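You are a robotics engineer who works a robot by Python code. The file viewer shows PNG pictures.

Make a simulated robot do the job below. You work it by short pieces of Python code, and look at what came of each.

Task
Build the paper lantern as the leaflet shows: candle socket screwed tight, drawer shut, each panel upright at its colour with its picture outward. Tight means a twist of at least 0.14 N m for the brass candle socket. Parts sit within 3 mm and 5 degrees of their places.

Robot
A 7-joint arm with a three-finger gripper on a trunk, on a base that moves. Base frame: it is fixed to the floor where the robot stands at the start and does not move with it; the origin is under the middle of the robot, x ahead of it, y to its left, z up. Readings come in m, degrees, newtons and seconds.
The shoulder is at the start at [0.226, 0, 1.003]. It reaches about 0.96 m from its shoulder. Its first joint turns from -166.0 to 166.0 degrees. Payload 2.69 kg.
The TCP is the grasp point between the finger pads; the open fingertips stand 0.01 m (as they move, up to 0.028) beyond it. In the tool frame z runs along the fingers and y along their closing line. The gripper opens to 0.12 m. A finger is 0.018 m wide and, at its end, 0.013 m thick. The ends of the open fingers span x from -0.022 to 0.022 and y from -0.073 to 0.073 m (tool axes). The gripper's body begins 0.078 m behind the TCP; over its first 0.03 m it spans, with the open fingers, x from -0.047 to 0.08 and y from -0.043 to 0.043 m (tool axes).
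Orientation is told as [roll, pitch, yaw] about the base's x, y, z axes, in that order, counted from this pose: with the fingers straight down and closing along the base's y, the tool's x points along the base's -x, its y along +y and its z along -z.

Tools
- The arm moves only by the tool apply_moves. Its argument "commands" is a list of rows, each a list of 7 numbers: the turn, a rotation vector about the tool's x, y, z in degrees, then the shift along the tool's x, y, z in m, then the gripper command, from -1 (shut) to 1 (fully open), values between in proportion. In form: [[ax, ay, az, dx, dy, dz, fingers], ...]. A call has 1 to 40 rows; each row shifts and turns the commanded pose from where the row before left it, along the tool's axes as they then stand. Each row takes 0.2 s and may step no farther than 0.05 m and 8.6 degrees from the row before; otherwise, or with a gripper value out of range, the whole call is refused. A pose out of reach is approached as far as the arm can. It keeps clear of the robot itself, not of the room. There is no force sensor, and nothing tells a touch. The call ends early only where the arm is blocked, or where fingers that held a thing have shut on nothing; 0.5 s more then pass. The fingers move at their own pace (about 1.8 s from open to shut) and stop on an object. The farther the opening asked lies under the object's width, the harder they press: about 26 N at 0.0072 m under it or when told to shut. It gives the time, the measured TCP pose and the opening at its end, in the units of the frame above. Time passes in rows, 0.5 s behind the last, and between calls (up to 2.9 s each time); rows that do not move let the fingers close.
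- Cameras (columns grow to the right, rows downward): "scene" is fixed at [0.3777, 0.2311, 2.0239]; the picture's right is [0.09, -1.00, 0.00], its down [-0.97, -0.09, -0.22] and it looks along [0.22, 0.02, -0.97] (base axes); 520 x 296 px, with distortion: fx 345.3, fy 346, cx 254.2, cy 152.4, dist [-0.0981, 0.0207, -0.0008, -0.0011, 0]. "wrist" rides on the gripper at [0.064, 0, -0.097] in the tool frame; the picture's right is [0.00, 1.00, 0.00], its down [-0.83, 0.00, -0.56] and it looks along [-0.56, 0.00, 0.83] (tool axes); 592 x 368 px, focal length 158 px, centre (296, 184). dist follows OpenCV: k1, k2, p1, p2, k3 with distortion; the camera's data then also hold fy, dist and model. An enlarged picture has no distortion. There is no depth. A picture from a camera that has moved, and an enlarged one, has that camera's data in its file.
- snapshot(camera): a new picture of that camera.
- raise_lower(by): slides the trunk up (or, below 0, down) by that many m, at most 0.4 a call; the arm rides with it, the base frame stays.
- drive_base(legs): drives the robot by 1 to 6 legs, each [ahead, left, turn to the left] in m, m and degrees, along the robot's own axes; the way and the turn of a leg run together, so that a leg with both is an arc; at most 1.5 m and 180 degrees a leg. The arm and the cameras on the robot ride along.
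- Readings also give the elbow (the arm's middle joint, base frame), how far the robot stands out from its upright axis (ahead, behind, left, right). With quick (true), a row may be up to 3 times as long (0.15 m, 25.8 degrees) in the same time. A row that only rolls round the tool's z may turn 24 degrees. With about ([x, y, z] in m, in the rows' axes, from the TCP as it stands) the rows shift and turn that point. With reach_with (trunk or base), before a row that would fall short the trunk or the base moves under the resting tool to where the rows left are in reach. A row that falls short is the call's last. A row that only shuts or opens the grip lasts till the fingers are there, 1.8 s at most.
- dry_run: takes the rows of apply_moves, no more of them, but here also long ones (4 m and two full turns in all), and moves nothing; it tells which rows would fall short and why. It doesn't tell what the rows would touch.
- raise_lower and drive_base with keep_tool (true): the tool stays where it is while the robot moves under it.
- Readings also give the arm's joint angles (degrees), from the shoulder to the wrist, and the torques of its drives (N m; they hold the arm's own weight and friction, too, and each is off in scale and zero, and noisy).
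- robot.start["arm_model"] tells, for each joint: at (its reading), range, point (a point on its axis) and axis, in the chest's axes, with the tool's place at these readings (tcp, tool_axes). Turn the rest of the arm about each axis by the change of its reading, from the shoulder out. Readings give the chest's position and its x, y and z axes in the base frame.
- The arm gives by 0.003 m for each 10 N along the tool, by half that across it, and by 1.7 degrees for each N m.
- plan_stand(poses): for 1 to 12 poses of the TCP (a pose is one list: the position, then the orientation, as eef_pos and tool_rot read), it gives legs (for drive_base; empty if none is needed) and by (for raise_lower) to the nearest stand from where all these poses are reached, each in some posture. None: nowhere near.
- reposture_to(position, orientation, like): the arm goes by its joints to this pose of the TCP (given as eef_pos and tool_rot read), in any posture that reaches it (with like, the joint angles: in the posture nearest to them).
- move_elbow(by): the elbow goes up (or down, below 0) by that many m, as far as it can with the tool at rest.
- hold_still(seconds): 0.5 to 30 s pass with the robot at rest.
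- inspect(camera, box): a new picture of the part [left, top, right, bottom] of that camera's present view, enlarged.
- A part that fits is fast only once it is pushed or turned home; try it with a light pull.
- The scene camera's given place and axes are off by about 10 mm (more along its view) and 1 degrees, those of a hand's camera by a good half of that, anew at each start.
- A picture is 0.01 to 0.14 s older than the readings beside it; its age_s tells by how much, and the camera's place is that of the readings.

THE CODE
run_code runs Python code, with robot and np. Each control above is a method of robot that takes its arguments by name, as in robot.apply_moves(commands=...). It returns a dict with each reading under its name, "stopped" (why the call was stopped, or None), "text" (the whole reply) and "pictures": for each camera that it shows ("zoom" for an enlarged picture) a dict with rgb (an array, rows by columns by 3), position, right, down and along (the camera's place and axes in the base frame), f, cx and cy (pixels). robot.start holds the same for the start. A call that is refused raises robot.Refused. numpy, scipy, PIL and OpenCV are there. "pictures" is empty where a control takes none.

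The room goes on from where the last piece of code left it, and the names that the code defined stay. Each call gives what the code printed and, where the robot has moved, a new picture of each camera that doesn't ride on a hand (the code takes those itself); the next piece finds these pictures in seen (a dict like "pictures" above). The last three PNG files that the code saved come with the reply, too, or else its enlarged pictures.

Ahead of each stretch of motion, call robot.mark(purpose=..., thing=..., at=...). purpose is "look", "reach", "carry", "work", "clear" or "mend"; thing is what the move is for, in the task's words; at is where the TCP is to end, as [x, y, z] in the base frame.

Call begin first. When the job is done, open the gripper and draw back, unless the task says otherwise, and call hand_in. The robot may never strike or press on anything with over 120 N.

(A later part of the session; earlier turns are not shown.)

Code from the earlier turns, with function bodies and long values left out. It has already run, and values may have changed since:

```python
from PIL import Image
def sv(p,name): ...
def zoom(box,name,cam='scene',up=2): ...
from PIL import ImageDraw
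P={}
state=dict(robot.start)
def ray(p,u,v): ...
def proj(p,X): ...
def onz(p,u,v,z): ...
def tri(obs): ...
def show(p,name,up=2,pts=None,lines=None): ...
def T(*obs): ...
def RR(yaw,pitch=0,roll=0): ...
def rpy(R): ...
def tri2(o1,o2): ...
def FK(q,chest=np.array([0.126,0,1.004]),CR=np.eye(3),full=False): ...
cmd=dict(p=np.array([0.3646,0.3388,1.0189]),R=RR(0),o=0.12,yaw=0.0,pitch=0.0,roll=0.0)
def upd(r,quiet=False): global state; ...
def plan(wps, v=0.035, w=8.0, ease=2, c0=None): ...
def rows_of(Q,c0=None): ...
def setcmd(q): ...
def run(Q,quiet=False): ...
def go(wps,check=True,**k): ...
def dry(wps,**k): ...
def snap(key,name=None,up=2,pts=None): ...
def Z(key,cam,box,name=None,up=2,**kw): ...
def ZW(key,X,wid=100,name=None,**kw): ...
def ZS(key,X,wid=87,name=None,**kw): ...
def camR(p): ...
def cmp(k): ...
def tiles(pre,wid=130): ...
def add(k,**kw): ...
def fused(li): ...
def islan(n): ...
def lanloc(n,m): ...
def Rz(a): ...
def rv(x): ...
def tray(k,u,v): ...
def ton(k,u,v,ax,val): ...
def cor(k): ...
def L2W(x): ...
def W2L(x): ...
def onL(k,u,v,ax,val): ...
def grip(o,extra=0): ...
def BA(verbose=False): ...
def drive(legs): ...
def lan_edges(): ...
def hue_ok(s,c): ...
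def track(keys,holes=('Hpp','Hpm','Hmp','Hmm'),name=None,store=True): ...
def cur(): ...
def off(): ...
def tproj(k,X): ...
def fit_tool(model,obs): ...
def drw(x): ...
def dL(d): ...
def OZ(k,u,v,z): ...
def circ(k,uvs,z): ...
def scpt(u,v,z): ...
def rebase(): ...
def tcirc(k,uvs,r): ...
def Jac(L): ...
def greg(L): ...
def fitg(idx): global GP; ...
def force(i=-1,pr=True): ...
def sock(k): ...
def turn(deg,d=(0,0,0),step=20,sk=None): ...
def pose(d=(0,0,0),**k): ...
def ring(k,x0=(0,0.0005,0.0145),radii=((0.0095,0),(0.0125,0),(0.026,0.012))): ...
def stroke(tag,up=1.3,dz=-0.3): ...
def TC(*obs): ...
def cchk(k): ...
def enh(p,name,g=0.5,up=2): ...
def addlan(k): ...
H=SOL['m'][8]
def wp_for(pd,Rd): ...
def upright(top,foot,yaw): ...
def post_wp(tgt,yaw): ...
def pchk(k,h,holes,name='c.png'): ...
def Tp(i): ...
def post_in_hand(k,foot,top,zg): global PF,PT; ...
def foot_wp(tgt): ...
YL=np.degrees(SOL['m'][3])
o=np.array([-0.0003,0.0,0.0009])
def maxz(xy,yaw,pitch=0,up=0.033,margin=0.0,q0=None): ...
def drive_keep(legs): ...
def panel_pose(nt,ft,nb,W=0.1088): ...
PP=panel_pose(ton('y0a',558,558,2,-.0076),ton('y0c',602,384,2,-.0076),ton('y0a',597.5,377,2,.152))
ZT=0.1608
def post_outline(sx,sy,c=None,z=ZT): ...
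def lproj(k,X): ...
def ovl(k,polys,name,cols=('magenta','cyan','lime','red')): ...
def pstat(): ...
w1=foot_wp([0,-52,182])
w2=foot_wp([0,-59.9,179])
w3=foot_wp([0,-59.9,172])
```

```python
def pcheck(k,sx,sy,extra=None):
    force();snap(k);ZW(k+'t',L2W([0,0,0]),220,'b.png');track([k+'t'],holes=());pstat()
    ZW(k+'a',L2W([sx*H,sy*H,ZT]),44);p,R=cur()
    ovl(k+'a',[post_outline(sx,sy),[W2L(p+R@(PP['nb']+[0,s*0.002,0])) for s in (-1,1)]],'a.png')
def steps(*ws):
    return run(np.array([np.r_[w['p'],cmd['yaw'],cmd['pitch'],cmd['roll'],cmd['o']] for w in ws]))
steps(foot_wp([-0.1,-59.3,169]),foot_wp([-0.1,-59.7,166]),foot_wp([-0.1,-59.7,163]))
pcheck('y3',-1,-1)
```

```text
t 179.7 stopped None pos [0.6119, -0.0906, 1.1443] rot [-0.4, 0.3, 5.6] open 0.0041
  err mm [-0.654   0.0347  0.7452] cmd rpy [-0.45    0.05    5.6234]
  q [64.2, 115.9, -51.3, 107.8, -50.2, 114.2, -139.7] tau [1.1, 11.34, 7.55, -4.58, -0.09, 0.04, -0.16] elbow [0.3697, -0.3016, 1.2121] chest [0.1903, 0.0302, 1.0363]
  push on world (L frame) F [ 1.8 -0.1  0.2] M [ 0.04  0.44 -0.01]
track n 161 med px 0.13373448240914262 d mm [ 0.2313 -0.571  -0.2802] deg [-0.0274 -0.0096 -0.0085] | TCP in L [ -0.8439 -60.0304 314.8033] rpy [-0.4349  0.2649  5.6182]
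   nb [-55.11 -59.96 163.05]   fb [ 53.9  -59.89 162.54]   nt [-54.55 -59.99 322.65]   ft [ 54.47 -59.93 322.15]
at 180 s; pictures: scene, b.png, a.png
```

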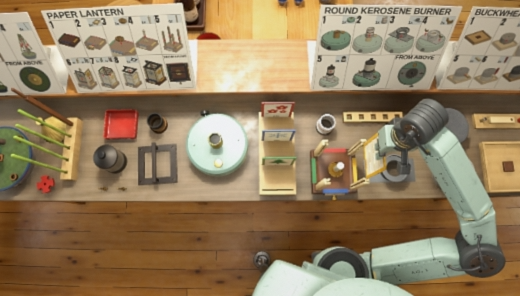

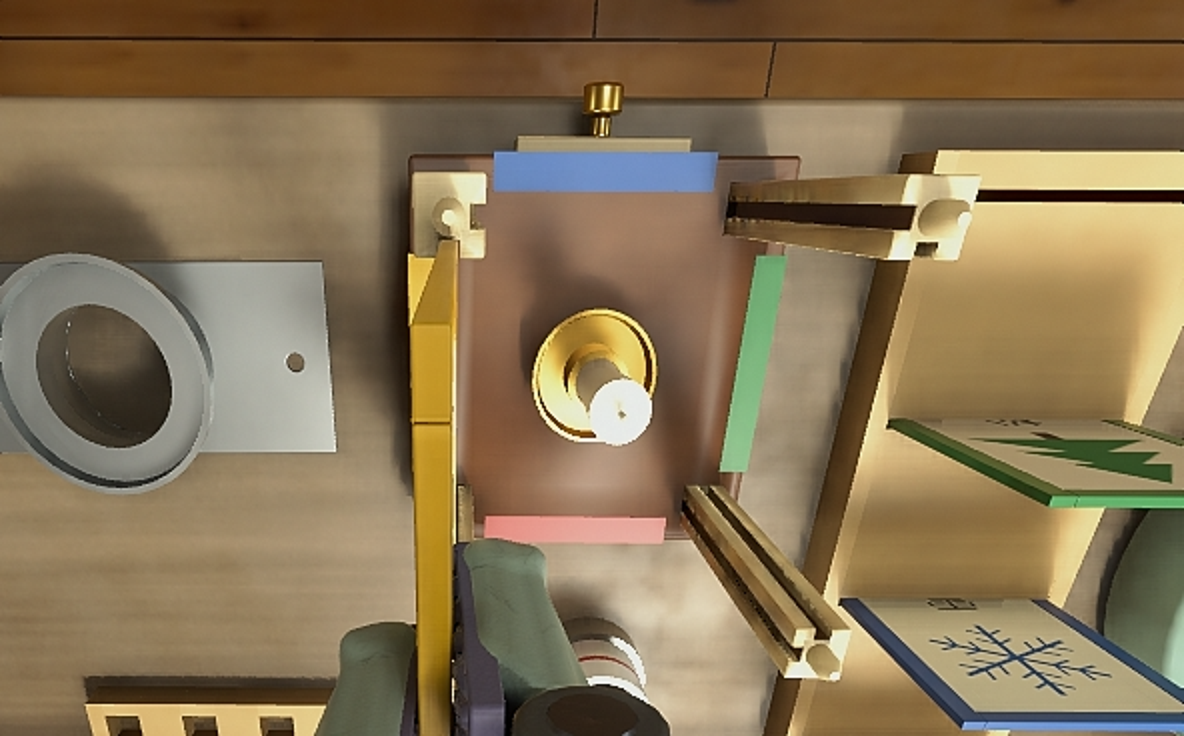

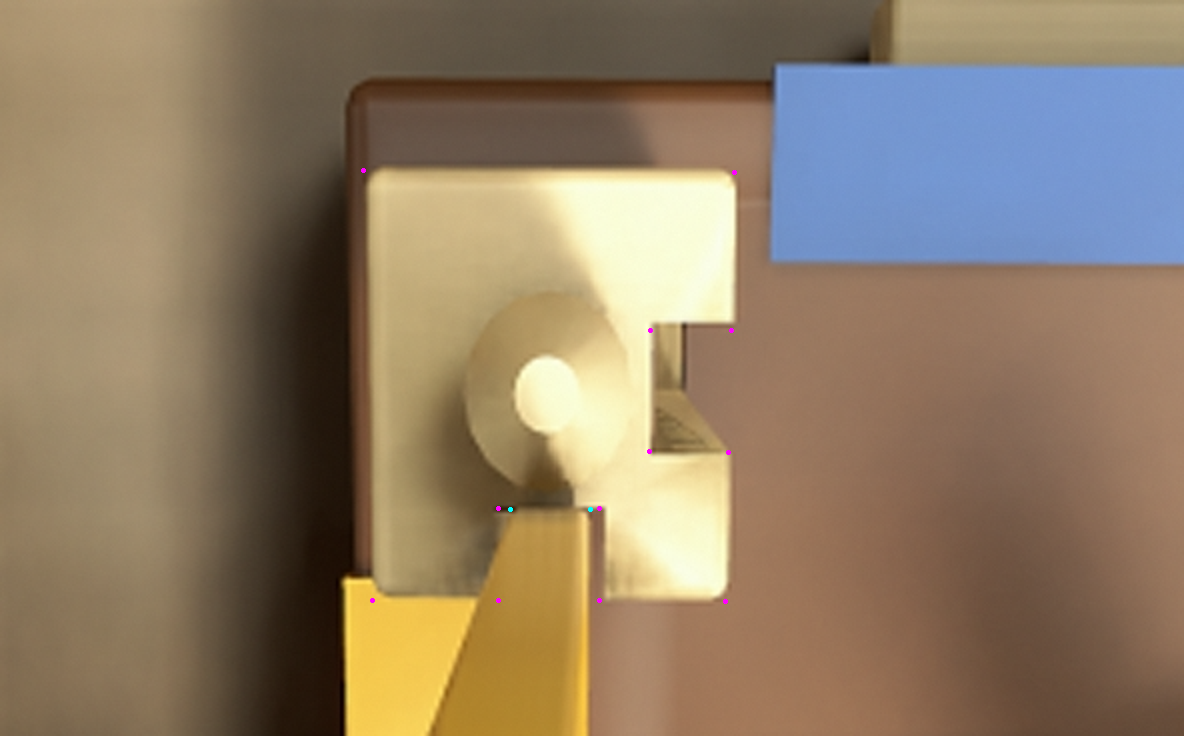

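```python
steps(foot_wp([0.05,-59.85,162.2]),foot_wp([0.05,-59.85,160.5]),foot_wp([0.05,-59.85,157.5]))
pcheck('y4',-1,-1)
```

```text
t 180.8 stopped None pos [0.6135, -0.0908, 1.1384] rot [-0.4, 0.3, 5.6] open 0.0041
  err mm [ 0.3024 -0.3058  0.1406] cmd rpy [-0.45    0.05    5.6234]
  q [64.2, 115.3, -51.7, 108.6, -50.7, 113.7, -139.5] tau [1.65, 11.07, 7.59, -3.96, -0.17, -0.04, -0.17] elbow [0.3688, -0.3039, 1.2062] chest [0.1902, 0.0302, 1.0363]
  push on world (L frame) F [-0.2 -0.4 -2.1] M [ 0.09 -0.14  0.  ]
track n 162 med px 0.08809528942989414 d mm [ 0.2405 -0.0792  0.2676] deg [ 0.0002 -0.0127 -0.0287] | TCP in L [  0.2142 -59.9938 309.0237] rpy [-0.3941  0.2446  5.6165]
   nb [-54.   -59.81 157.25]   fb [ 55.01 -59.75 156.78]   nt [-53.49 -59.96 316.85]   ft [ 55.52 -59.9  316.39]
at 181 s; pictures: scene, b.png, a.png
```

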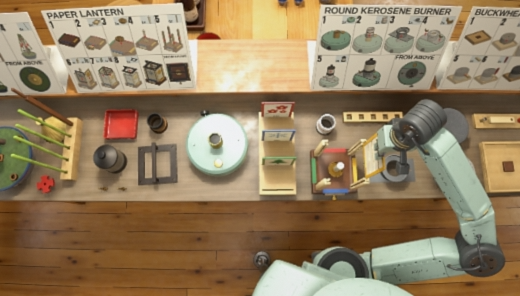

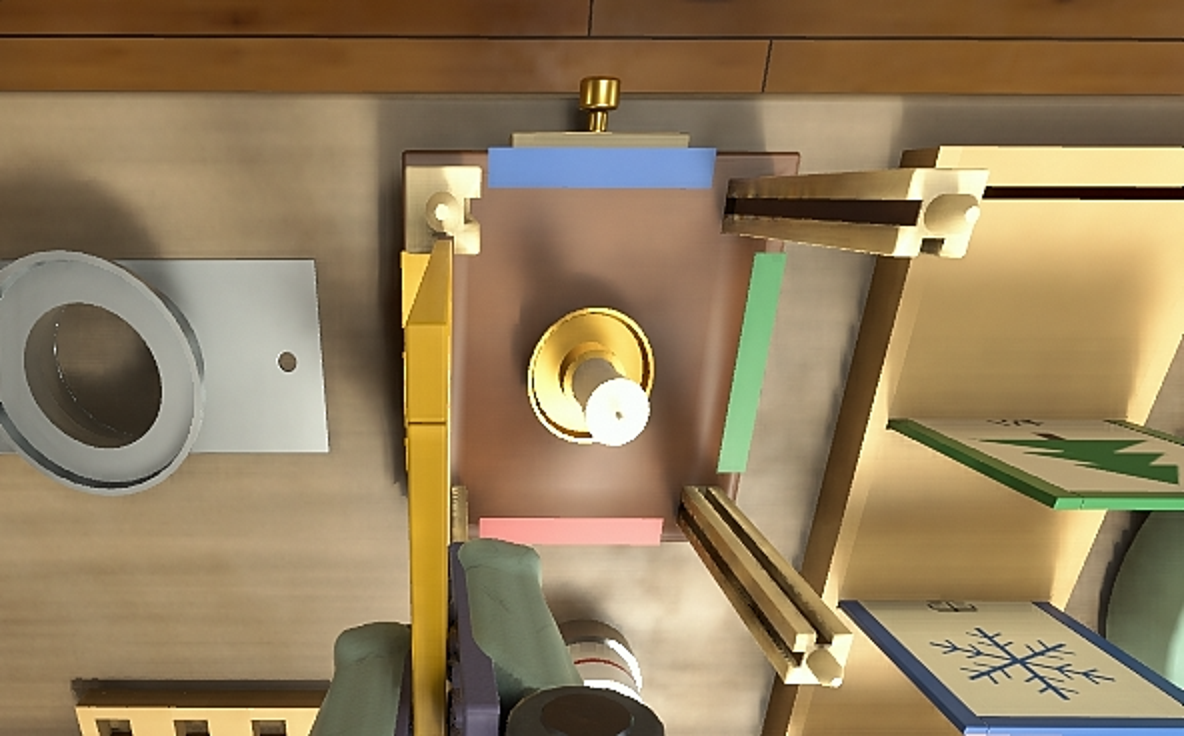

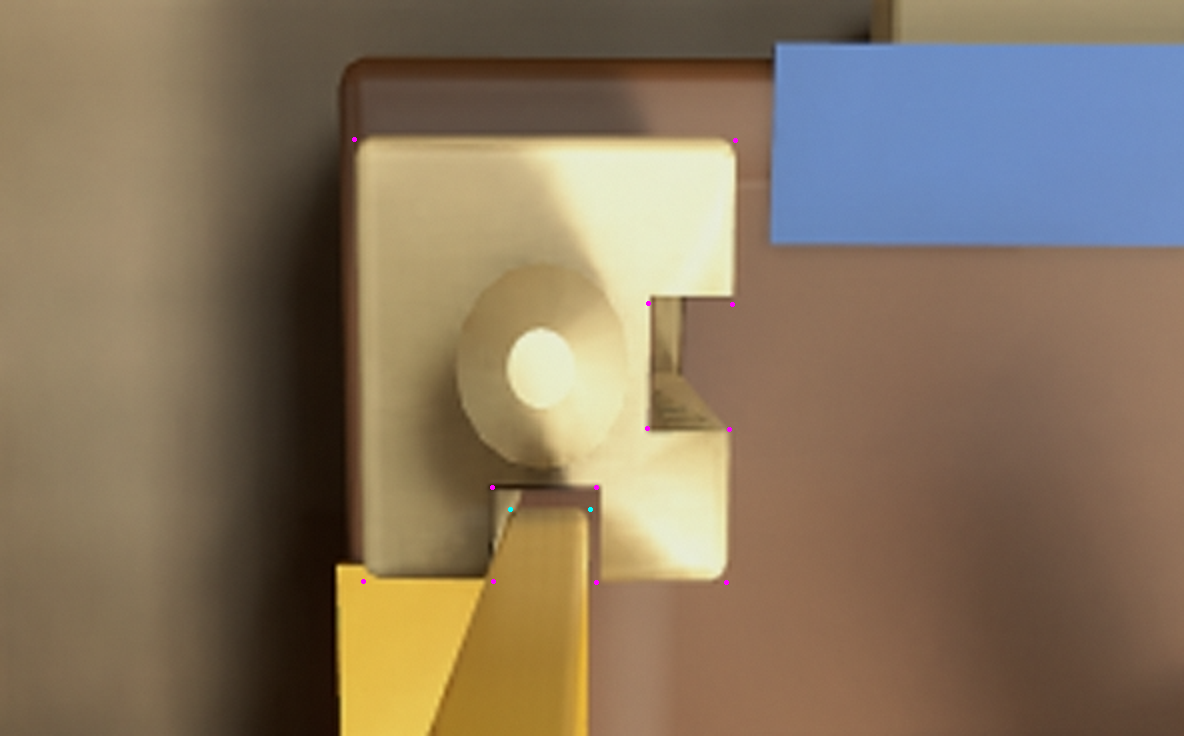

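```python
go([foot_wp([-0.1,-59.9,145]),foot_wp([-0.2,-59.95,5])],v=0.016)
pcheck('y5',-1,-1)
```

```text
t 183.4 stopped None pos [0.6131, -0.0917, 0.9868] rot [-0.4, 0.3, 5.6] open 0.0041
  err mm [ 0.5899 -0.9692  0.5566] cmd rpy [-0.45    0.05    5.6234]
  q [67.3, 103.8, -64.5, 126.8, -63.3, 101.6, -135.9] tau [1.73, 11.43, 8.4, -2.95, -0.15, -0.04, -0.19] elbow [0.363, -0.3345, 1.1345] chest [0.1903, 0.0302, 1.0358]
  push on world (L frame) F [-0.5 -0.3 -1.6] M [ 0.08 -0.19  0.02]
track n 114 med px 0.11669535600134069 d mm [0.1661 0.0494 0.062 ] deg [-0.0021 -0.0042 -0.0191] | TCP in L [ -0.6796 -59.4386 157.4991] rpy [-0.4202  0.2793  5.6397]
   nb [-54.98 -59.35   5.76]   fb [ 54.03 -59.24   5.23]   nt [-54.38 -59.43 165.36]   ft [ 54.63 -59.32 164.83]
at 183 s; pictures: scene, b.png, a.png
```

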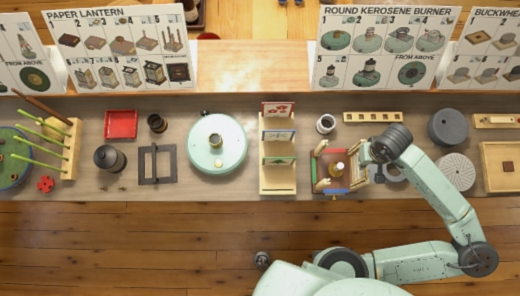

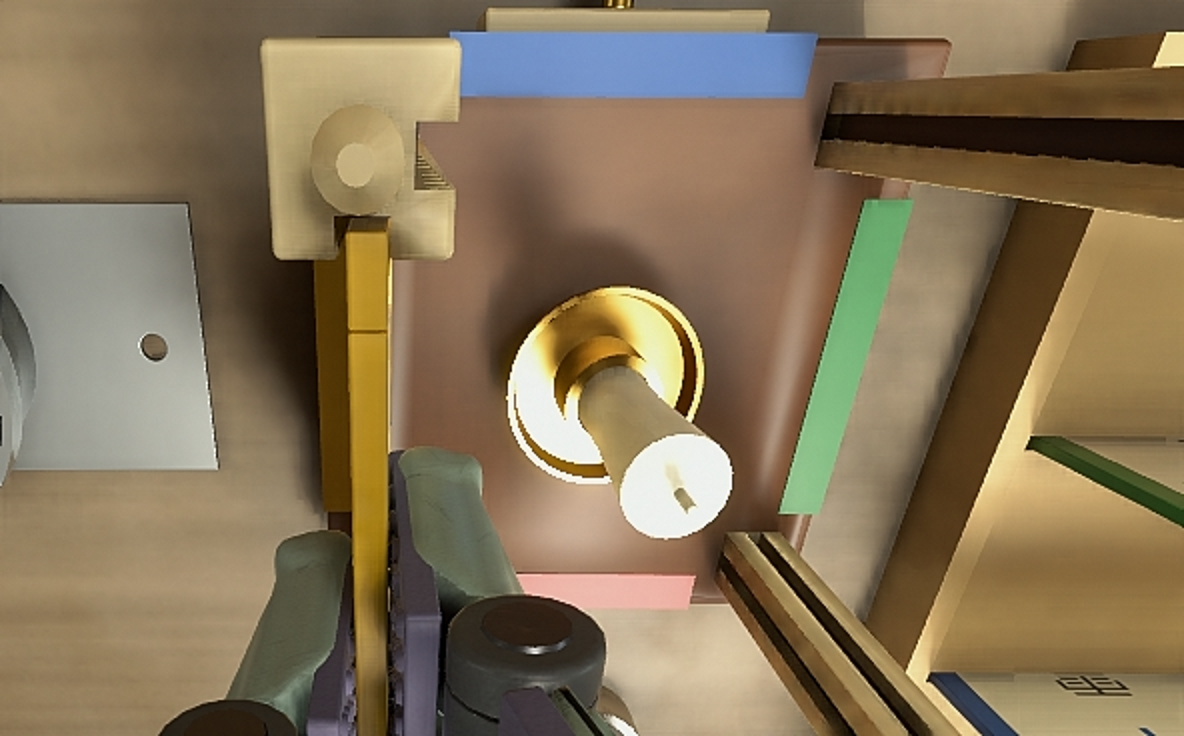

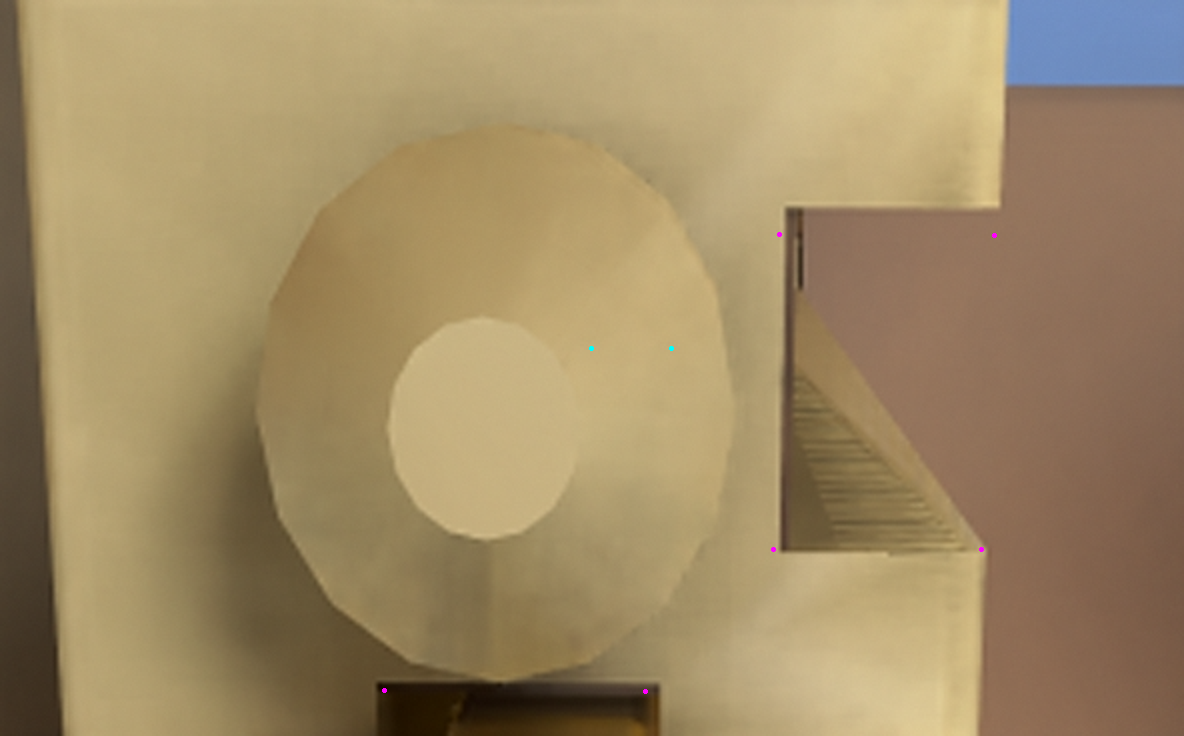

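```python
steps(foot_wp([-0.3,-59.6,2]),foot_wp([-0.3,-59.7,0]),foot_wp([-0.3,-59.7,-1.5]))
pcheck('y6',-1,-1)
ZW('y6b',tproj('y6',PP['nt'])/2,60,'c.png');print(tproj('y6b',PP['nt']))
```

```text
t 184.3 stopped None pos [0.6116, -0.0919, 0.9809] rot [-0.4, 0.0, 5.5] open 0.0041
  err mm [-1.1272 -0.7845  1.6478] cmd rpy [-0.45    0.05    5.6234]
  q [67.4, 103.3, -65.1, 127.2, -64.2, 101.2, -135.9] tau [1.67, 10.67, 7.6, -2.57, -0.28, -0.22, -0.14] elbow [0.361, -0.3328, 1.1339] chest [0.1899, 0.0303, 1.036]
  push on world (L frame) F [ 0.  -0.4 -5. ] M [ 0.14 -0.28 -0.03]
track n 111 med px 0.12693740998606204 d mm [ 0.0871  0.1921 -0.7233] deg [-0.0039  0.0027  0.0149] | TCP in L [ -0.7787 -60.4593 151.6525] rpy [-0.4108  0.0308  5.5984]
   nb [-54.43 -60.31  -0.32]   fb [ 54.59 -60.28  -0.38]   nt [-54.51 -60.41 159.28]   ft [ 54.5  -60.38 159.22]
[594.4803 369.0482]
at 184 s; pictures: scene, b.png, a.png, c.png
```

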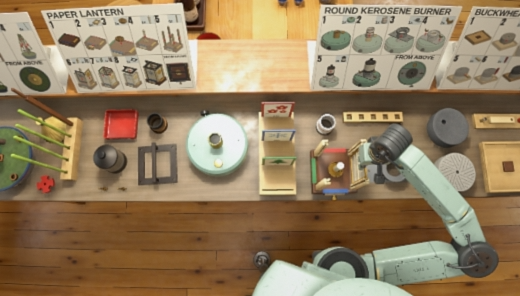

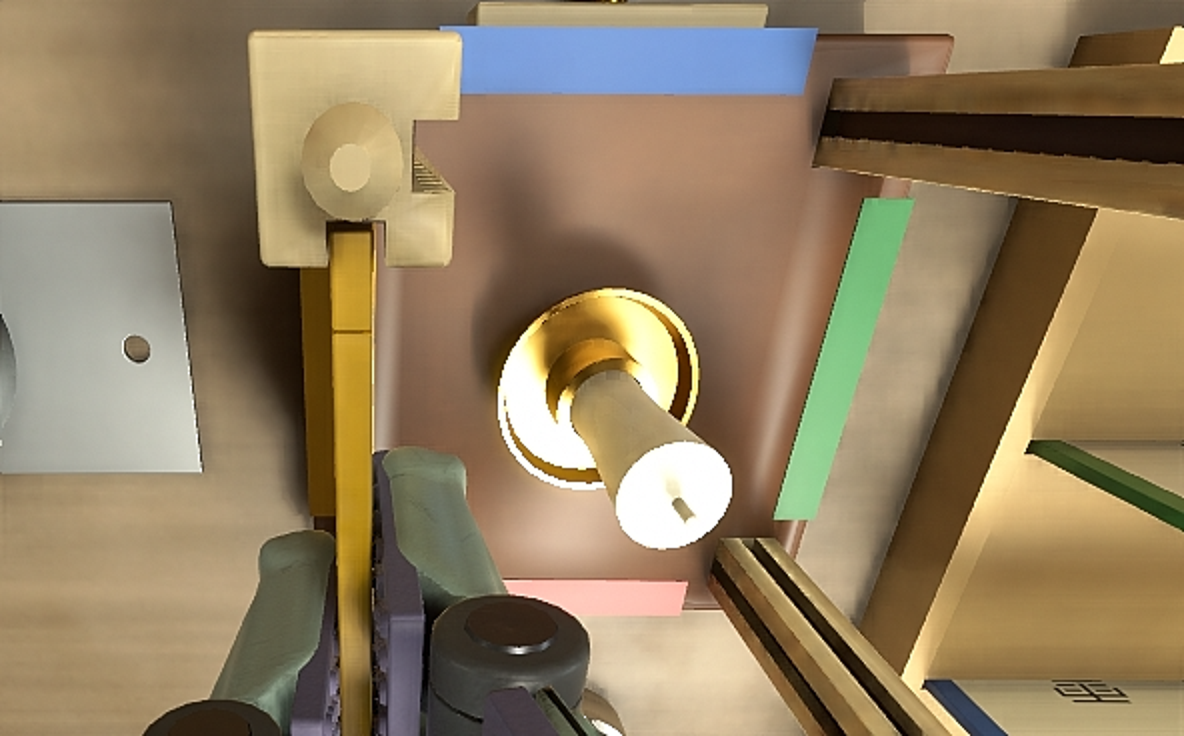

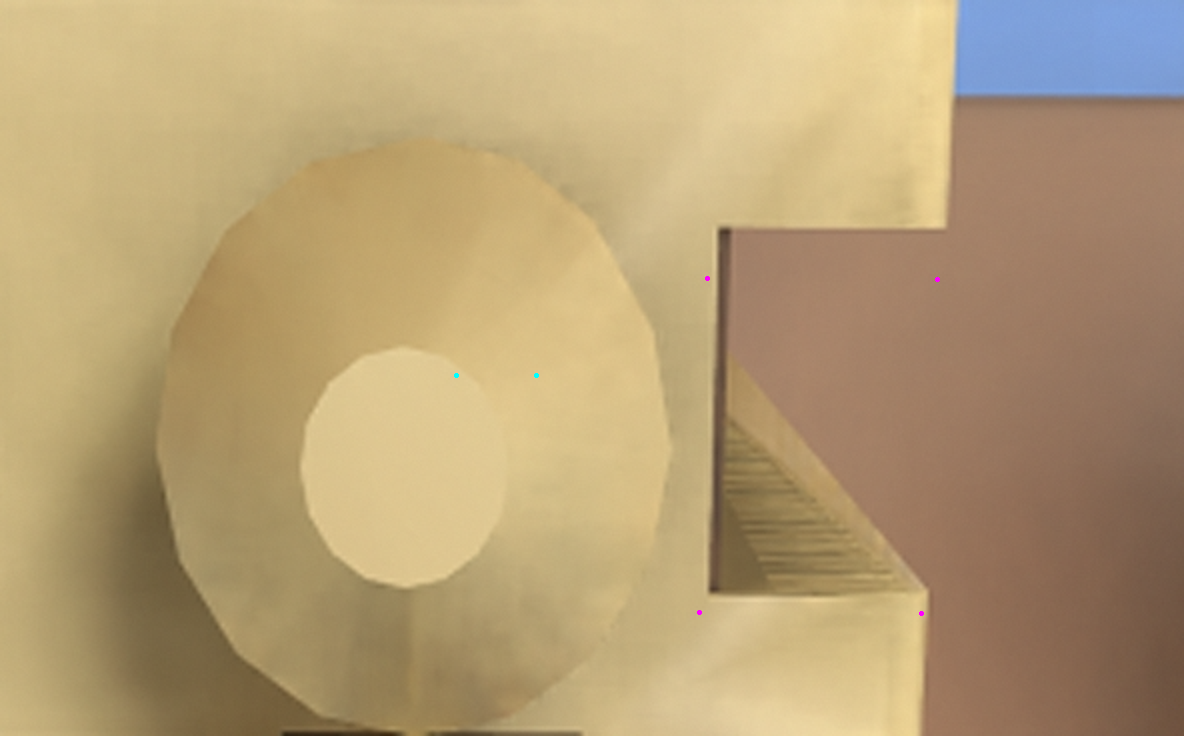

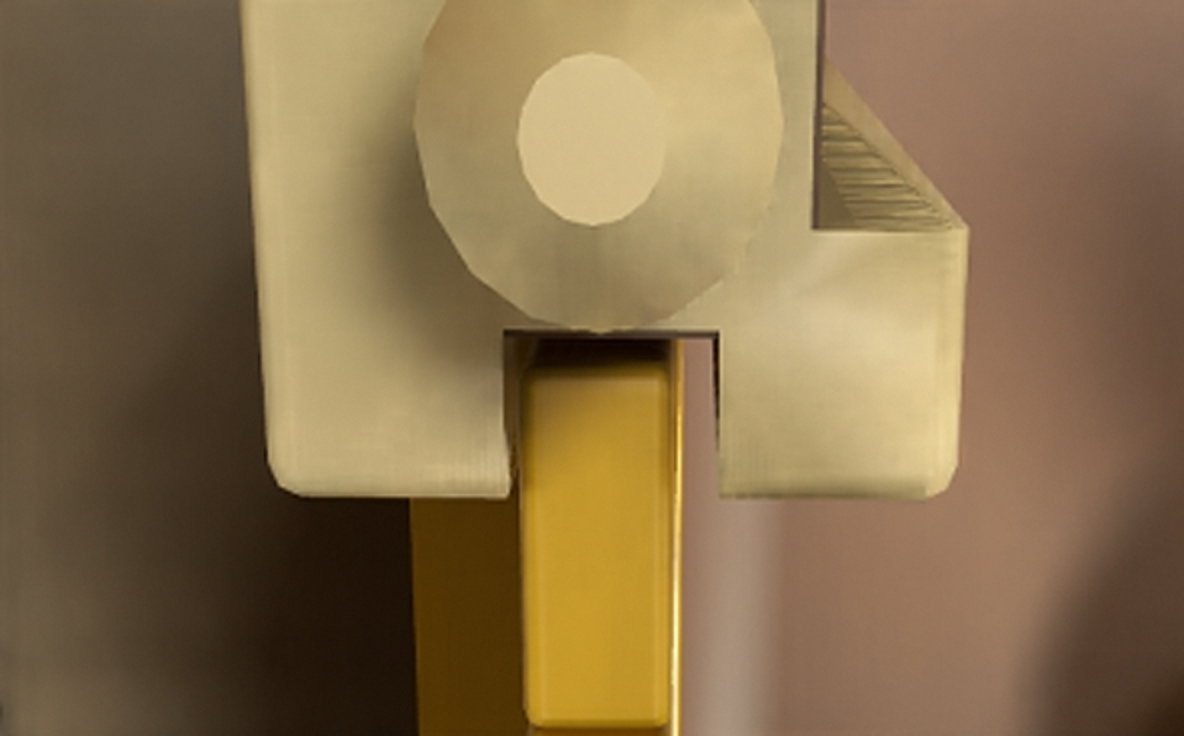

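```python
robot.mark(purpose='clear',thing='yellow panel',at=[float(x) for x in L2W([0,-0.06,0.225])])
run(np.array([pose((0,0,1.0),o=0.022)]));grip(0.022)
print(state['gripper_opening'] if 'gripper_opening' in state else '')
robot.mark(purpose='reach',thing='blue panel',at=[float(x) for x in L2W([0.1134,0.2009,0.110])])
go([dict(p=cmd['p']+dL([0,0,45])),dict(p=L2W([0.005,-0.04,0.232]),yaw=YL-8,pitch=0,roll=0),dict(p=L2W([0.08,0.13,0.23]),yaw=YL-70),dict(p=L2W([0.1134,0.2009,0.19])+o,yaw=YL-90),dict(p=L2W([0.1134,0.2009,0.160])+o)])
snap('b0','a.png');ZW('b0t',L2W([0,0,0.05]),220,'b.png');print(W2L(cur()[0])*1e3,rpy(cur()[1]))
ZW('b0a',L2W([0.1134,0.2009,0.1173]),200,'c.png')
```

```text
t 185.0 stopped None pos [0.6108, -0.0923, 0.9805] rot [-0.4, 0.0, 5.5] open 0.0221
  err mm [-1.9272 -1.1845  0.2478] cmd rpy [-0.45    0.05    5.6234]
  q [67.5, 103.3, -65.2, 127.4, -64.3, 101.1, -135.9] tau [1.51, 11.56, 8.71, -3.25, -0.03, 0.07, -0.16] elbow [0.3601, -0.3367, 1.1344] chest [0.1903, 0.0302, 1.0358]
t 185.3 stopped None pos [0.6107, -0.0923, 0.9806] rot [-0.4, 0.0, 5.5] open 0.0221
  err mm [-2.0272 -1.1845  0.3478] cmd rpy [-0.45    0.05    5.6234]
  q [67.5, 103.3, -65.1, 127.4, -64.2, 101.1, -135.9] tau [1.54, 11.88, 8.66, -3.1, -0.08, 0.04, -0.18] elbow [0.3601, -0.3367, 1.1344] chest [0.1903, 0.0302, 1.0358]

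t 188.9 stopped None pos [0.6993, 0.178, 0.9891] rot [-0.3, 0.0, -84.5] open 0.0221
  err mm [-0.4555 -1.4066 -0.6532] cmd rpy [  0.       0.     -84.3766]
  q [19.6, 111.9, -77.2, 106.7, -65.0, 95.2, -20.4] tau [1.97, 13.69, 10.1, -2.86, -0.17, -0.05, -0.18] elbow [0.5783, -0.1573, 1.1784] chest [0.1903, 0.0302, 1.0361]
[112.3612 199.5928 160.3542] [ -0.2701   0.0205 -84.4216]
at 189 s; pictures: scene, a.png, b.png, c.png
```

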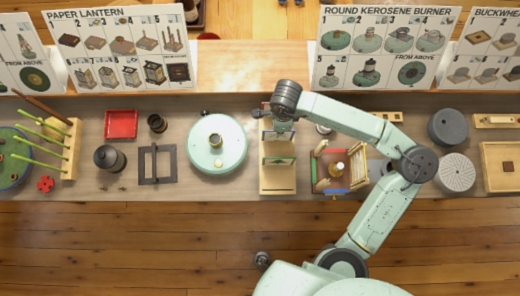

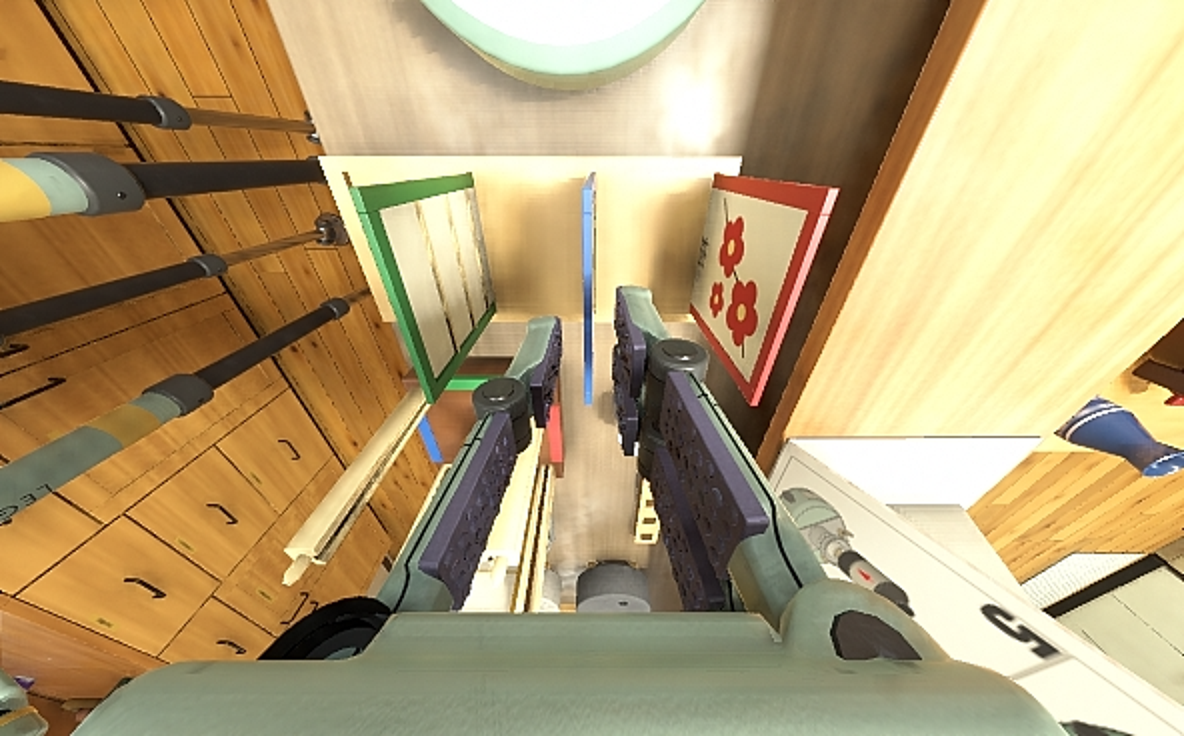

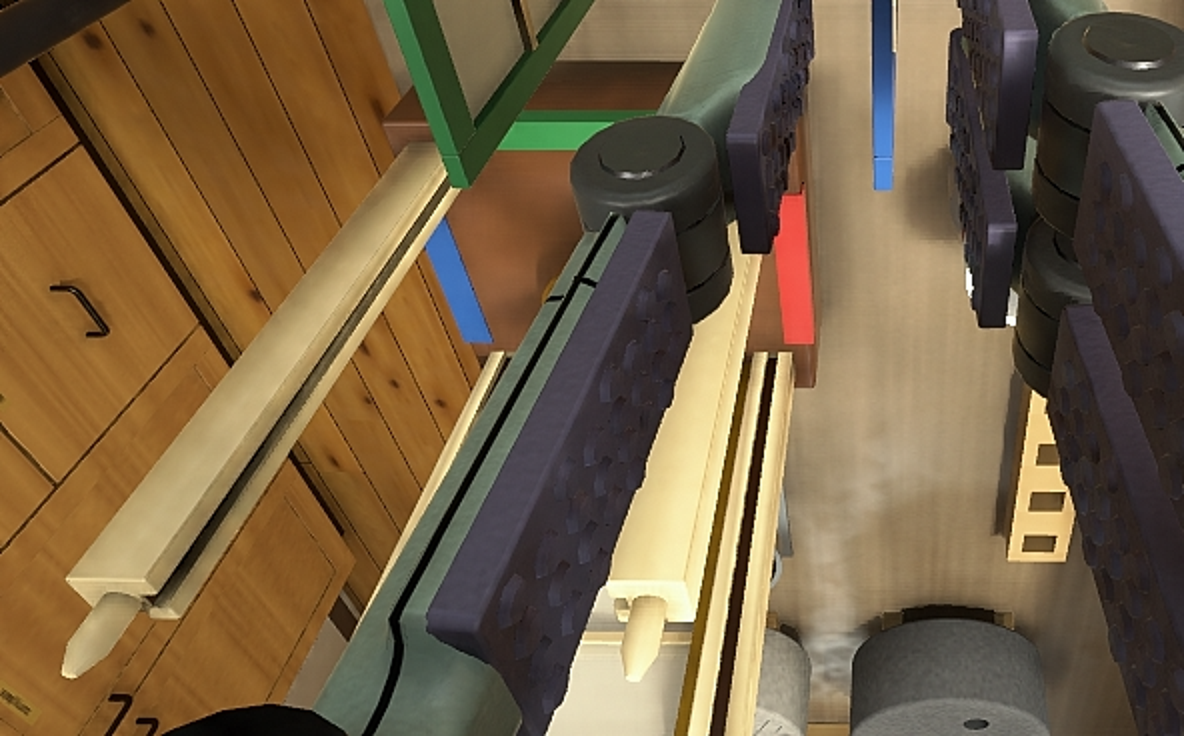

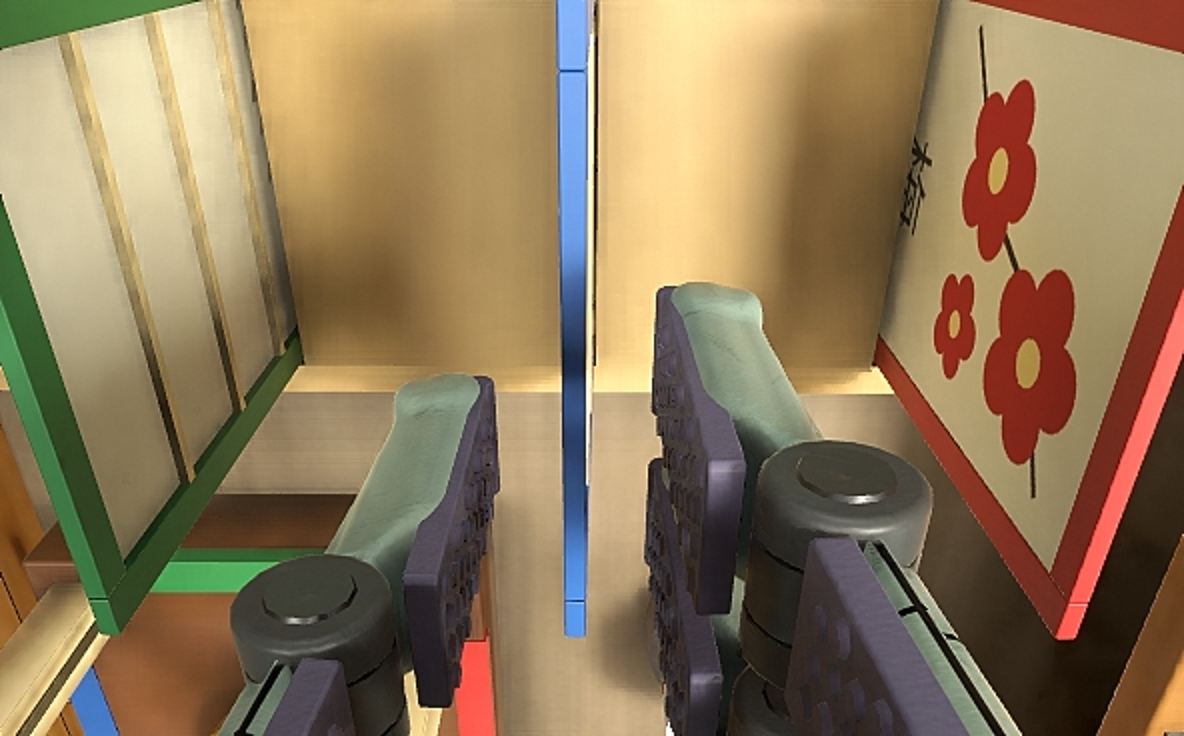

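```python
ZW('b0b',L2W([0.1134,0.255,0.1173]),60,'a.png');ZW('b0c',L2W([0.1134,0.1467,0.1173]),60,'b.png')
print(onL('b0a',575,637,2,0.1173)*1e3,onL('b0a',572,70,2,0.1173)*1e3)
print('green far',onL('b0a',111,635,2,0.1173)*1e3,'red far',onL('b0a',1066,640,2,0.1173)*1e3)
```

```text
[112.2384 145.0328 117.3   ] [112.2542 244.857  117.3   ]
green far [ 22.0045 144.9773 117.3   ] red far [207.5024 144.8679 117.3   ]
at 189 s; pictures: a.png, b.png
```

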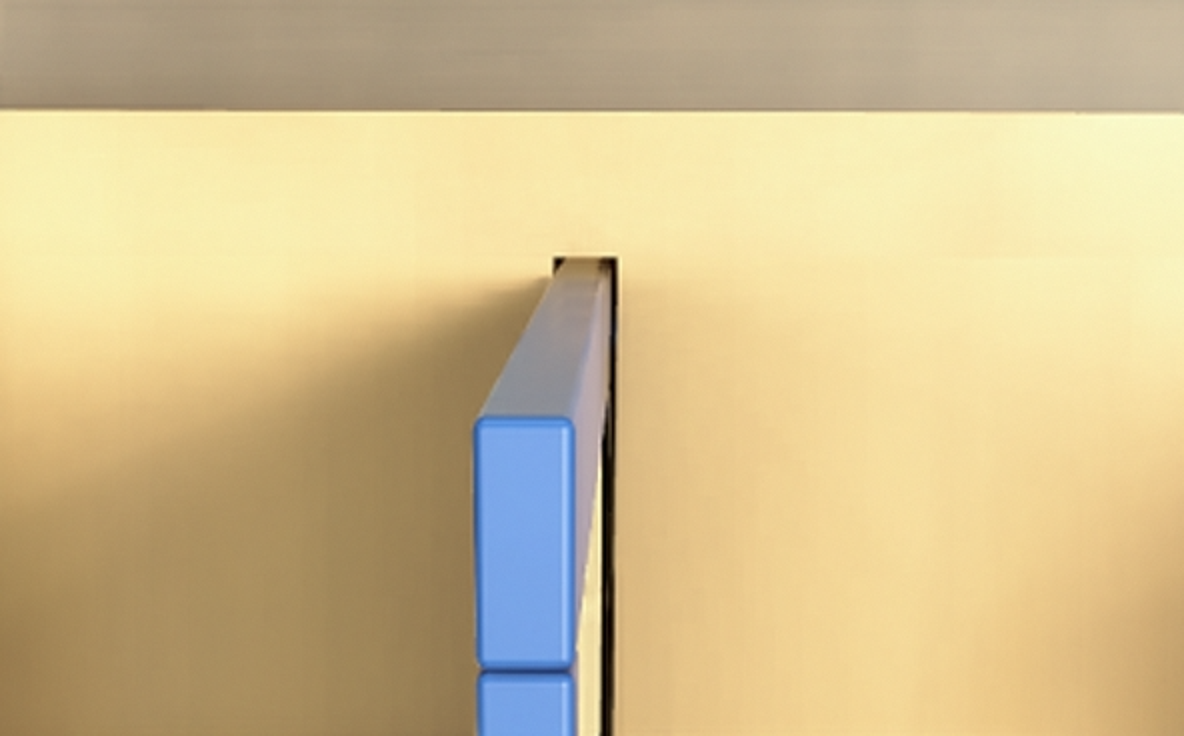

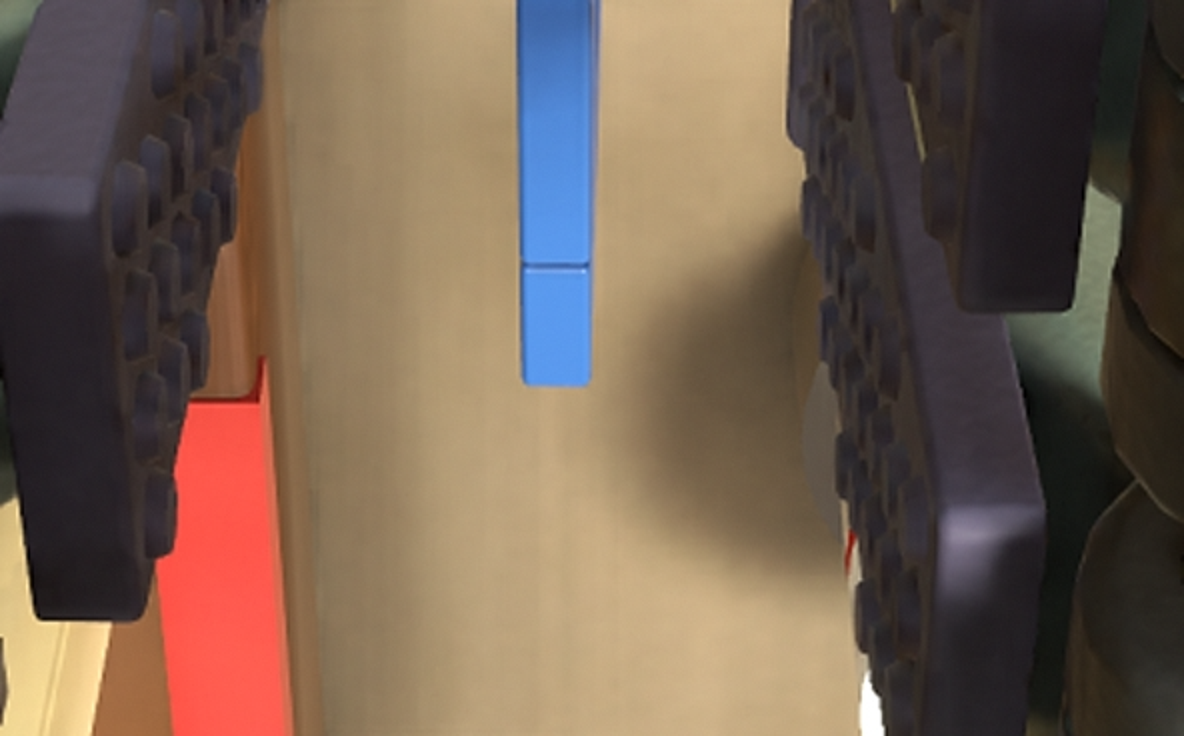

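```python
a=onL('b0b',524,416,2,0.1178);b=onL('b0c',556,386,2,0.1178);print(a*1e3,b*1e3,onL('b0b',586,257,2,-0.013)*1e3)
c=(a+b)/2;c[2]=0.1103
go([dict(p=L2W(c)+off()*0.8+o*0.2,o=0.016)],v=0.02)
print(W2L(cur()[0])*1e3,rpy(cur()[1]))
snap('b1');ZW('b1a',tproj('b1',[0,0,0])/2,260,'a.png')
```

```text
[112.2566 253.7727 117.8   ] [112.2862 145.5025 117.8   ] [114.5328 254.6707 -13.    ]
t 190.5 stopped None pos [0.6994, 0.1792, 0.9382] rot [0.0, 0.0, -84.4] open 0.0146
  err mm [-0.0806  0.0381 -1.5698] cmd rpy [  0.       0.     -84.3766]
  q [19.7, 108.7, -81.8, 110.5, -69.6, 90.8, -18.9] tau [2.08, 13.62, 10.26, -2.43, -0.07, 0.06, -0.22] elbow [0.5871, -0.1637, 1.1567] chest [0.1903, 0.0303, 1.036]
[112.1845 200.6558 109.3325] [ -0.0241   0.0164 -84.3724]
at 191 s; pictures: scene, a.png
```

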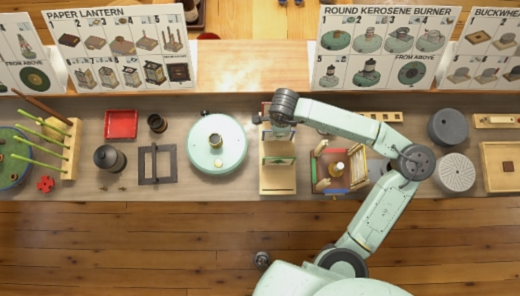

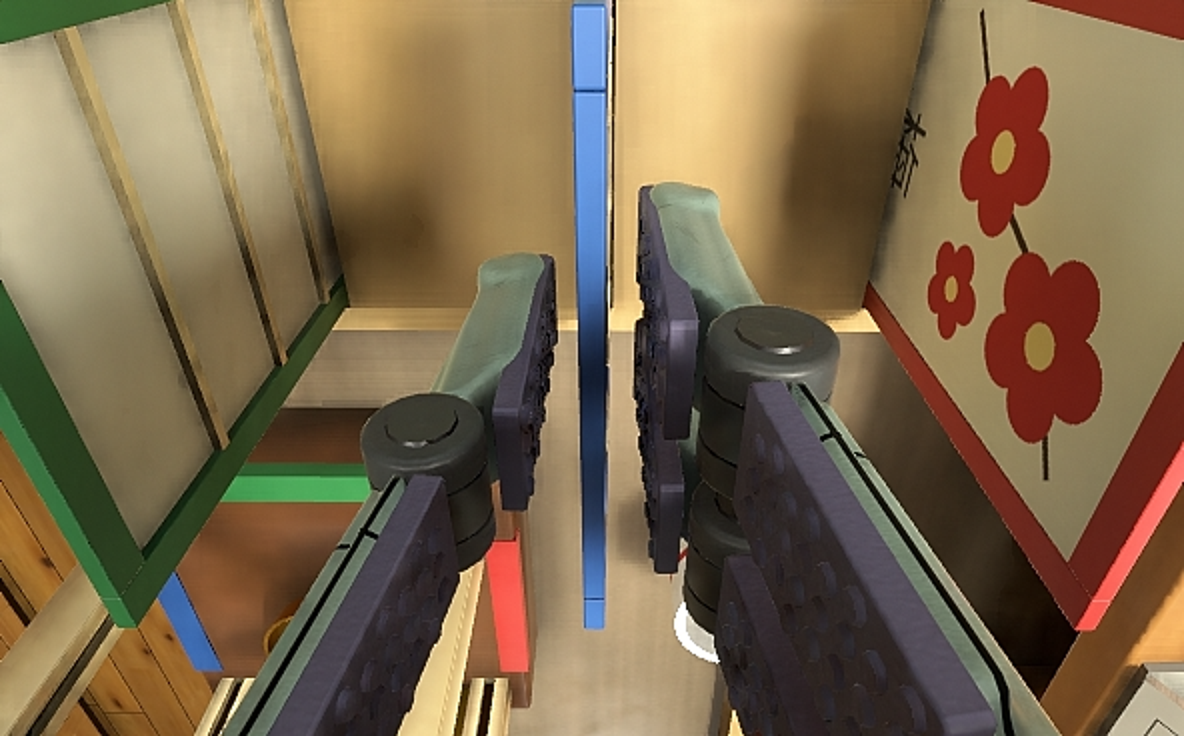

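```python
grip(0.0);force()
snap('b2');ZW('b2a',tproj('b2',[0.0545,0,0.152])/2,100,'a.png')
WB=[dict(p=cmd['p']+dL([0,0,60])),dict(p=L2W([0.108,0.195,0.29])),dict(p=L2W([0.085,0.15,0.334])),dict(p=L2W([0.0,0.0,0.334]))]
print(dry(WB))
```

```text
t 191.3 stopped None pos [0.6996, 0.179, 0.9382] rot [0.1, 0.0, -84.4] open 0.0041
  err mm [ 0.1194 -0.1619 -1.5698] cmd rpy [  0.       0.     -84.3766]
  q [19.7, 108.7, -81.8, 110.5, -69.7, 90.8, -18.8] tau [1.63, 14.31, 10.17, -2.2, -0.02, -0.03, -0.17] elbow [0.5839, -0.1644, 1.1563] chest [0.1903, 0.0302, 1.036]
  push on world (L frame) F [-1.3 -0.4 -0.1] M [ 0.13 -0.14  0.  ]
15 every row is in reach
None
at 191 s; pictures: scene, a.png
```

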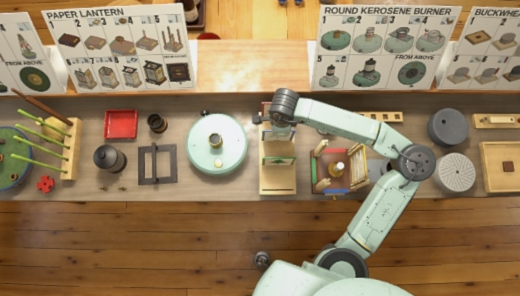

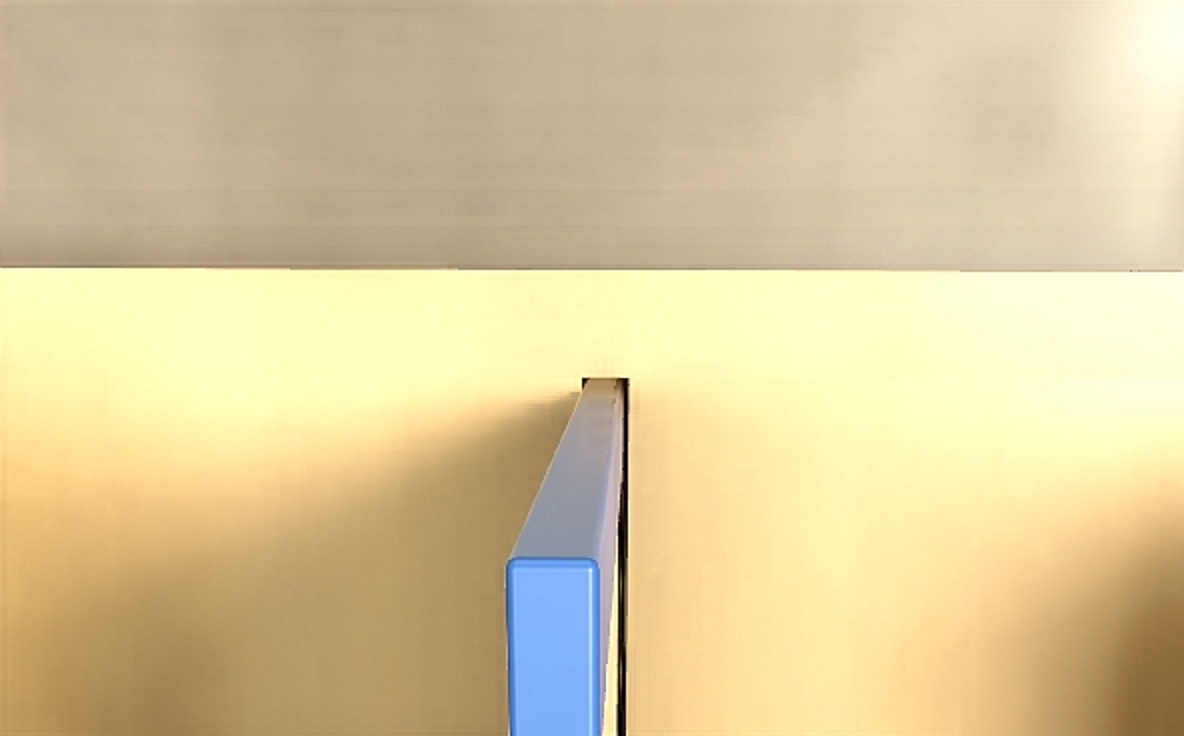

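```python
robot.mark(purpose='carry',thing='blue panel',at=[float(x) for x in L2W([-0.06,0,0.152])])
WB=[dict(p=cmd['p']+dL([0.5,0,60])),dict(p=L2W([0.108,0.195,0.29]),roll=-0.2),dict(p=L2W([0.085,0.15,0.337]),roll=-0.4),dict(p=L2W([0.0,0.0,0.336]),roll=-0.45)]
go(WB)
print(W2L(cur()[0])*1e3,rpy(cur()[1]));force()
snap('b3');ZW('b3t',L2W([0,0,0]),220,'c.png');track(['b3t'],holes=())
ZW('b3a',tproj('b3',[0.0545,0,0.152])/2,60,'a.png');ZW('b3c',tproj('b3',[-0.0545,0,-0.0073])/2,60,'b.png')
```

```text
t 194.7 stopped None pos [0.6079, -0.0335, 1.1664] rot [-0.4, 0.1, -84.3] open 0.0041
  err mm [ 1.0128 -1.8615  1.5468] cmd rpy [ -0.45     0.     -84.3766]
  q [56.4, 118.2, -48.8, 106.6, -46.5, 115.0, -40.0] tau [1.52, 11.02, 6.98, -4.93, -0.2, 0.09, -0.2] elbow [0.4054, -0.2796, 1.226] chest [0.1903, 0.0302, 1.0363]
[ -0.1169  -1.6796 336.8692] [ -0.3941   0.1599 -84.3521]
  push on world (L frame) F [ 2.  -0.6  0.1] M [0.   0.48 0.03]
track n 145 med px 0.10046494406759278 d mm [-0.1918  0.647  -0.1304] deg [0.0215 0.0048 0.0054] | TCP in L [  0.1282  -0.9867 336.4851] rpy [ -0.4029   0.1703 -84.3248]
at 195 s; pictures: scene, c.png, a.png, b.png
```

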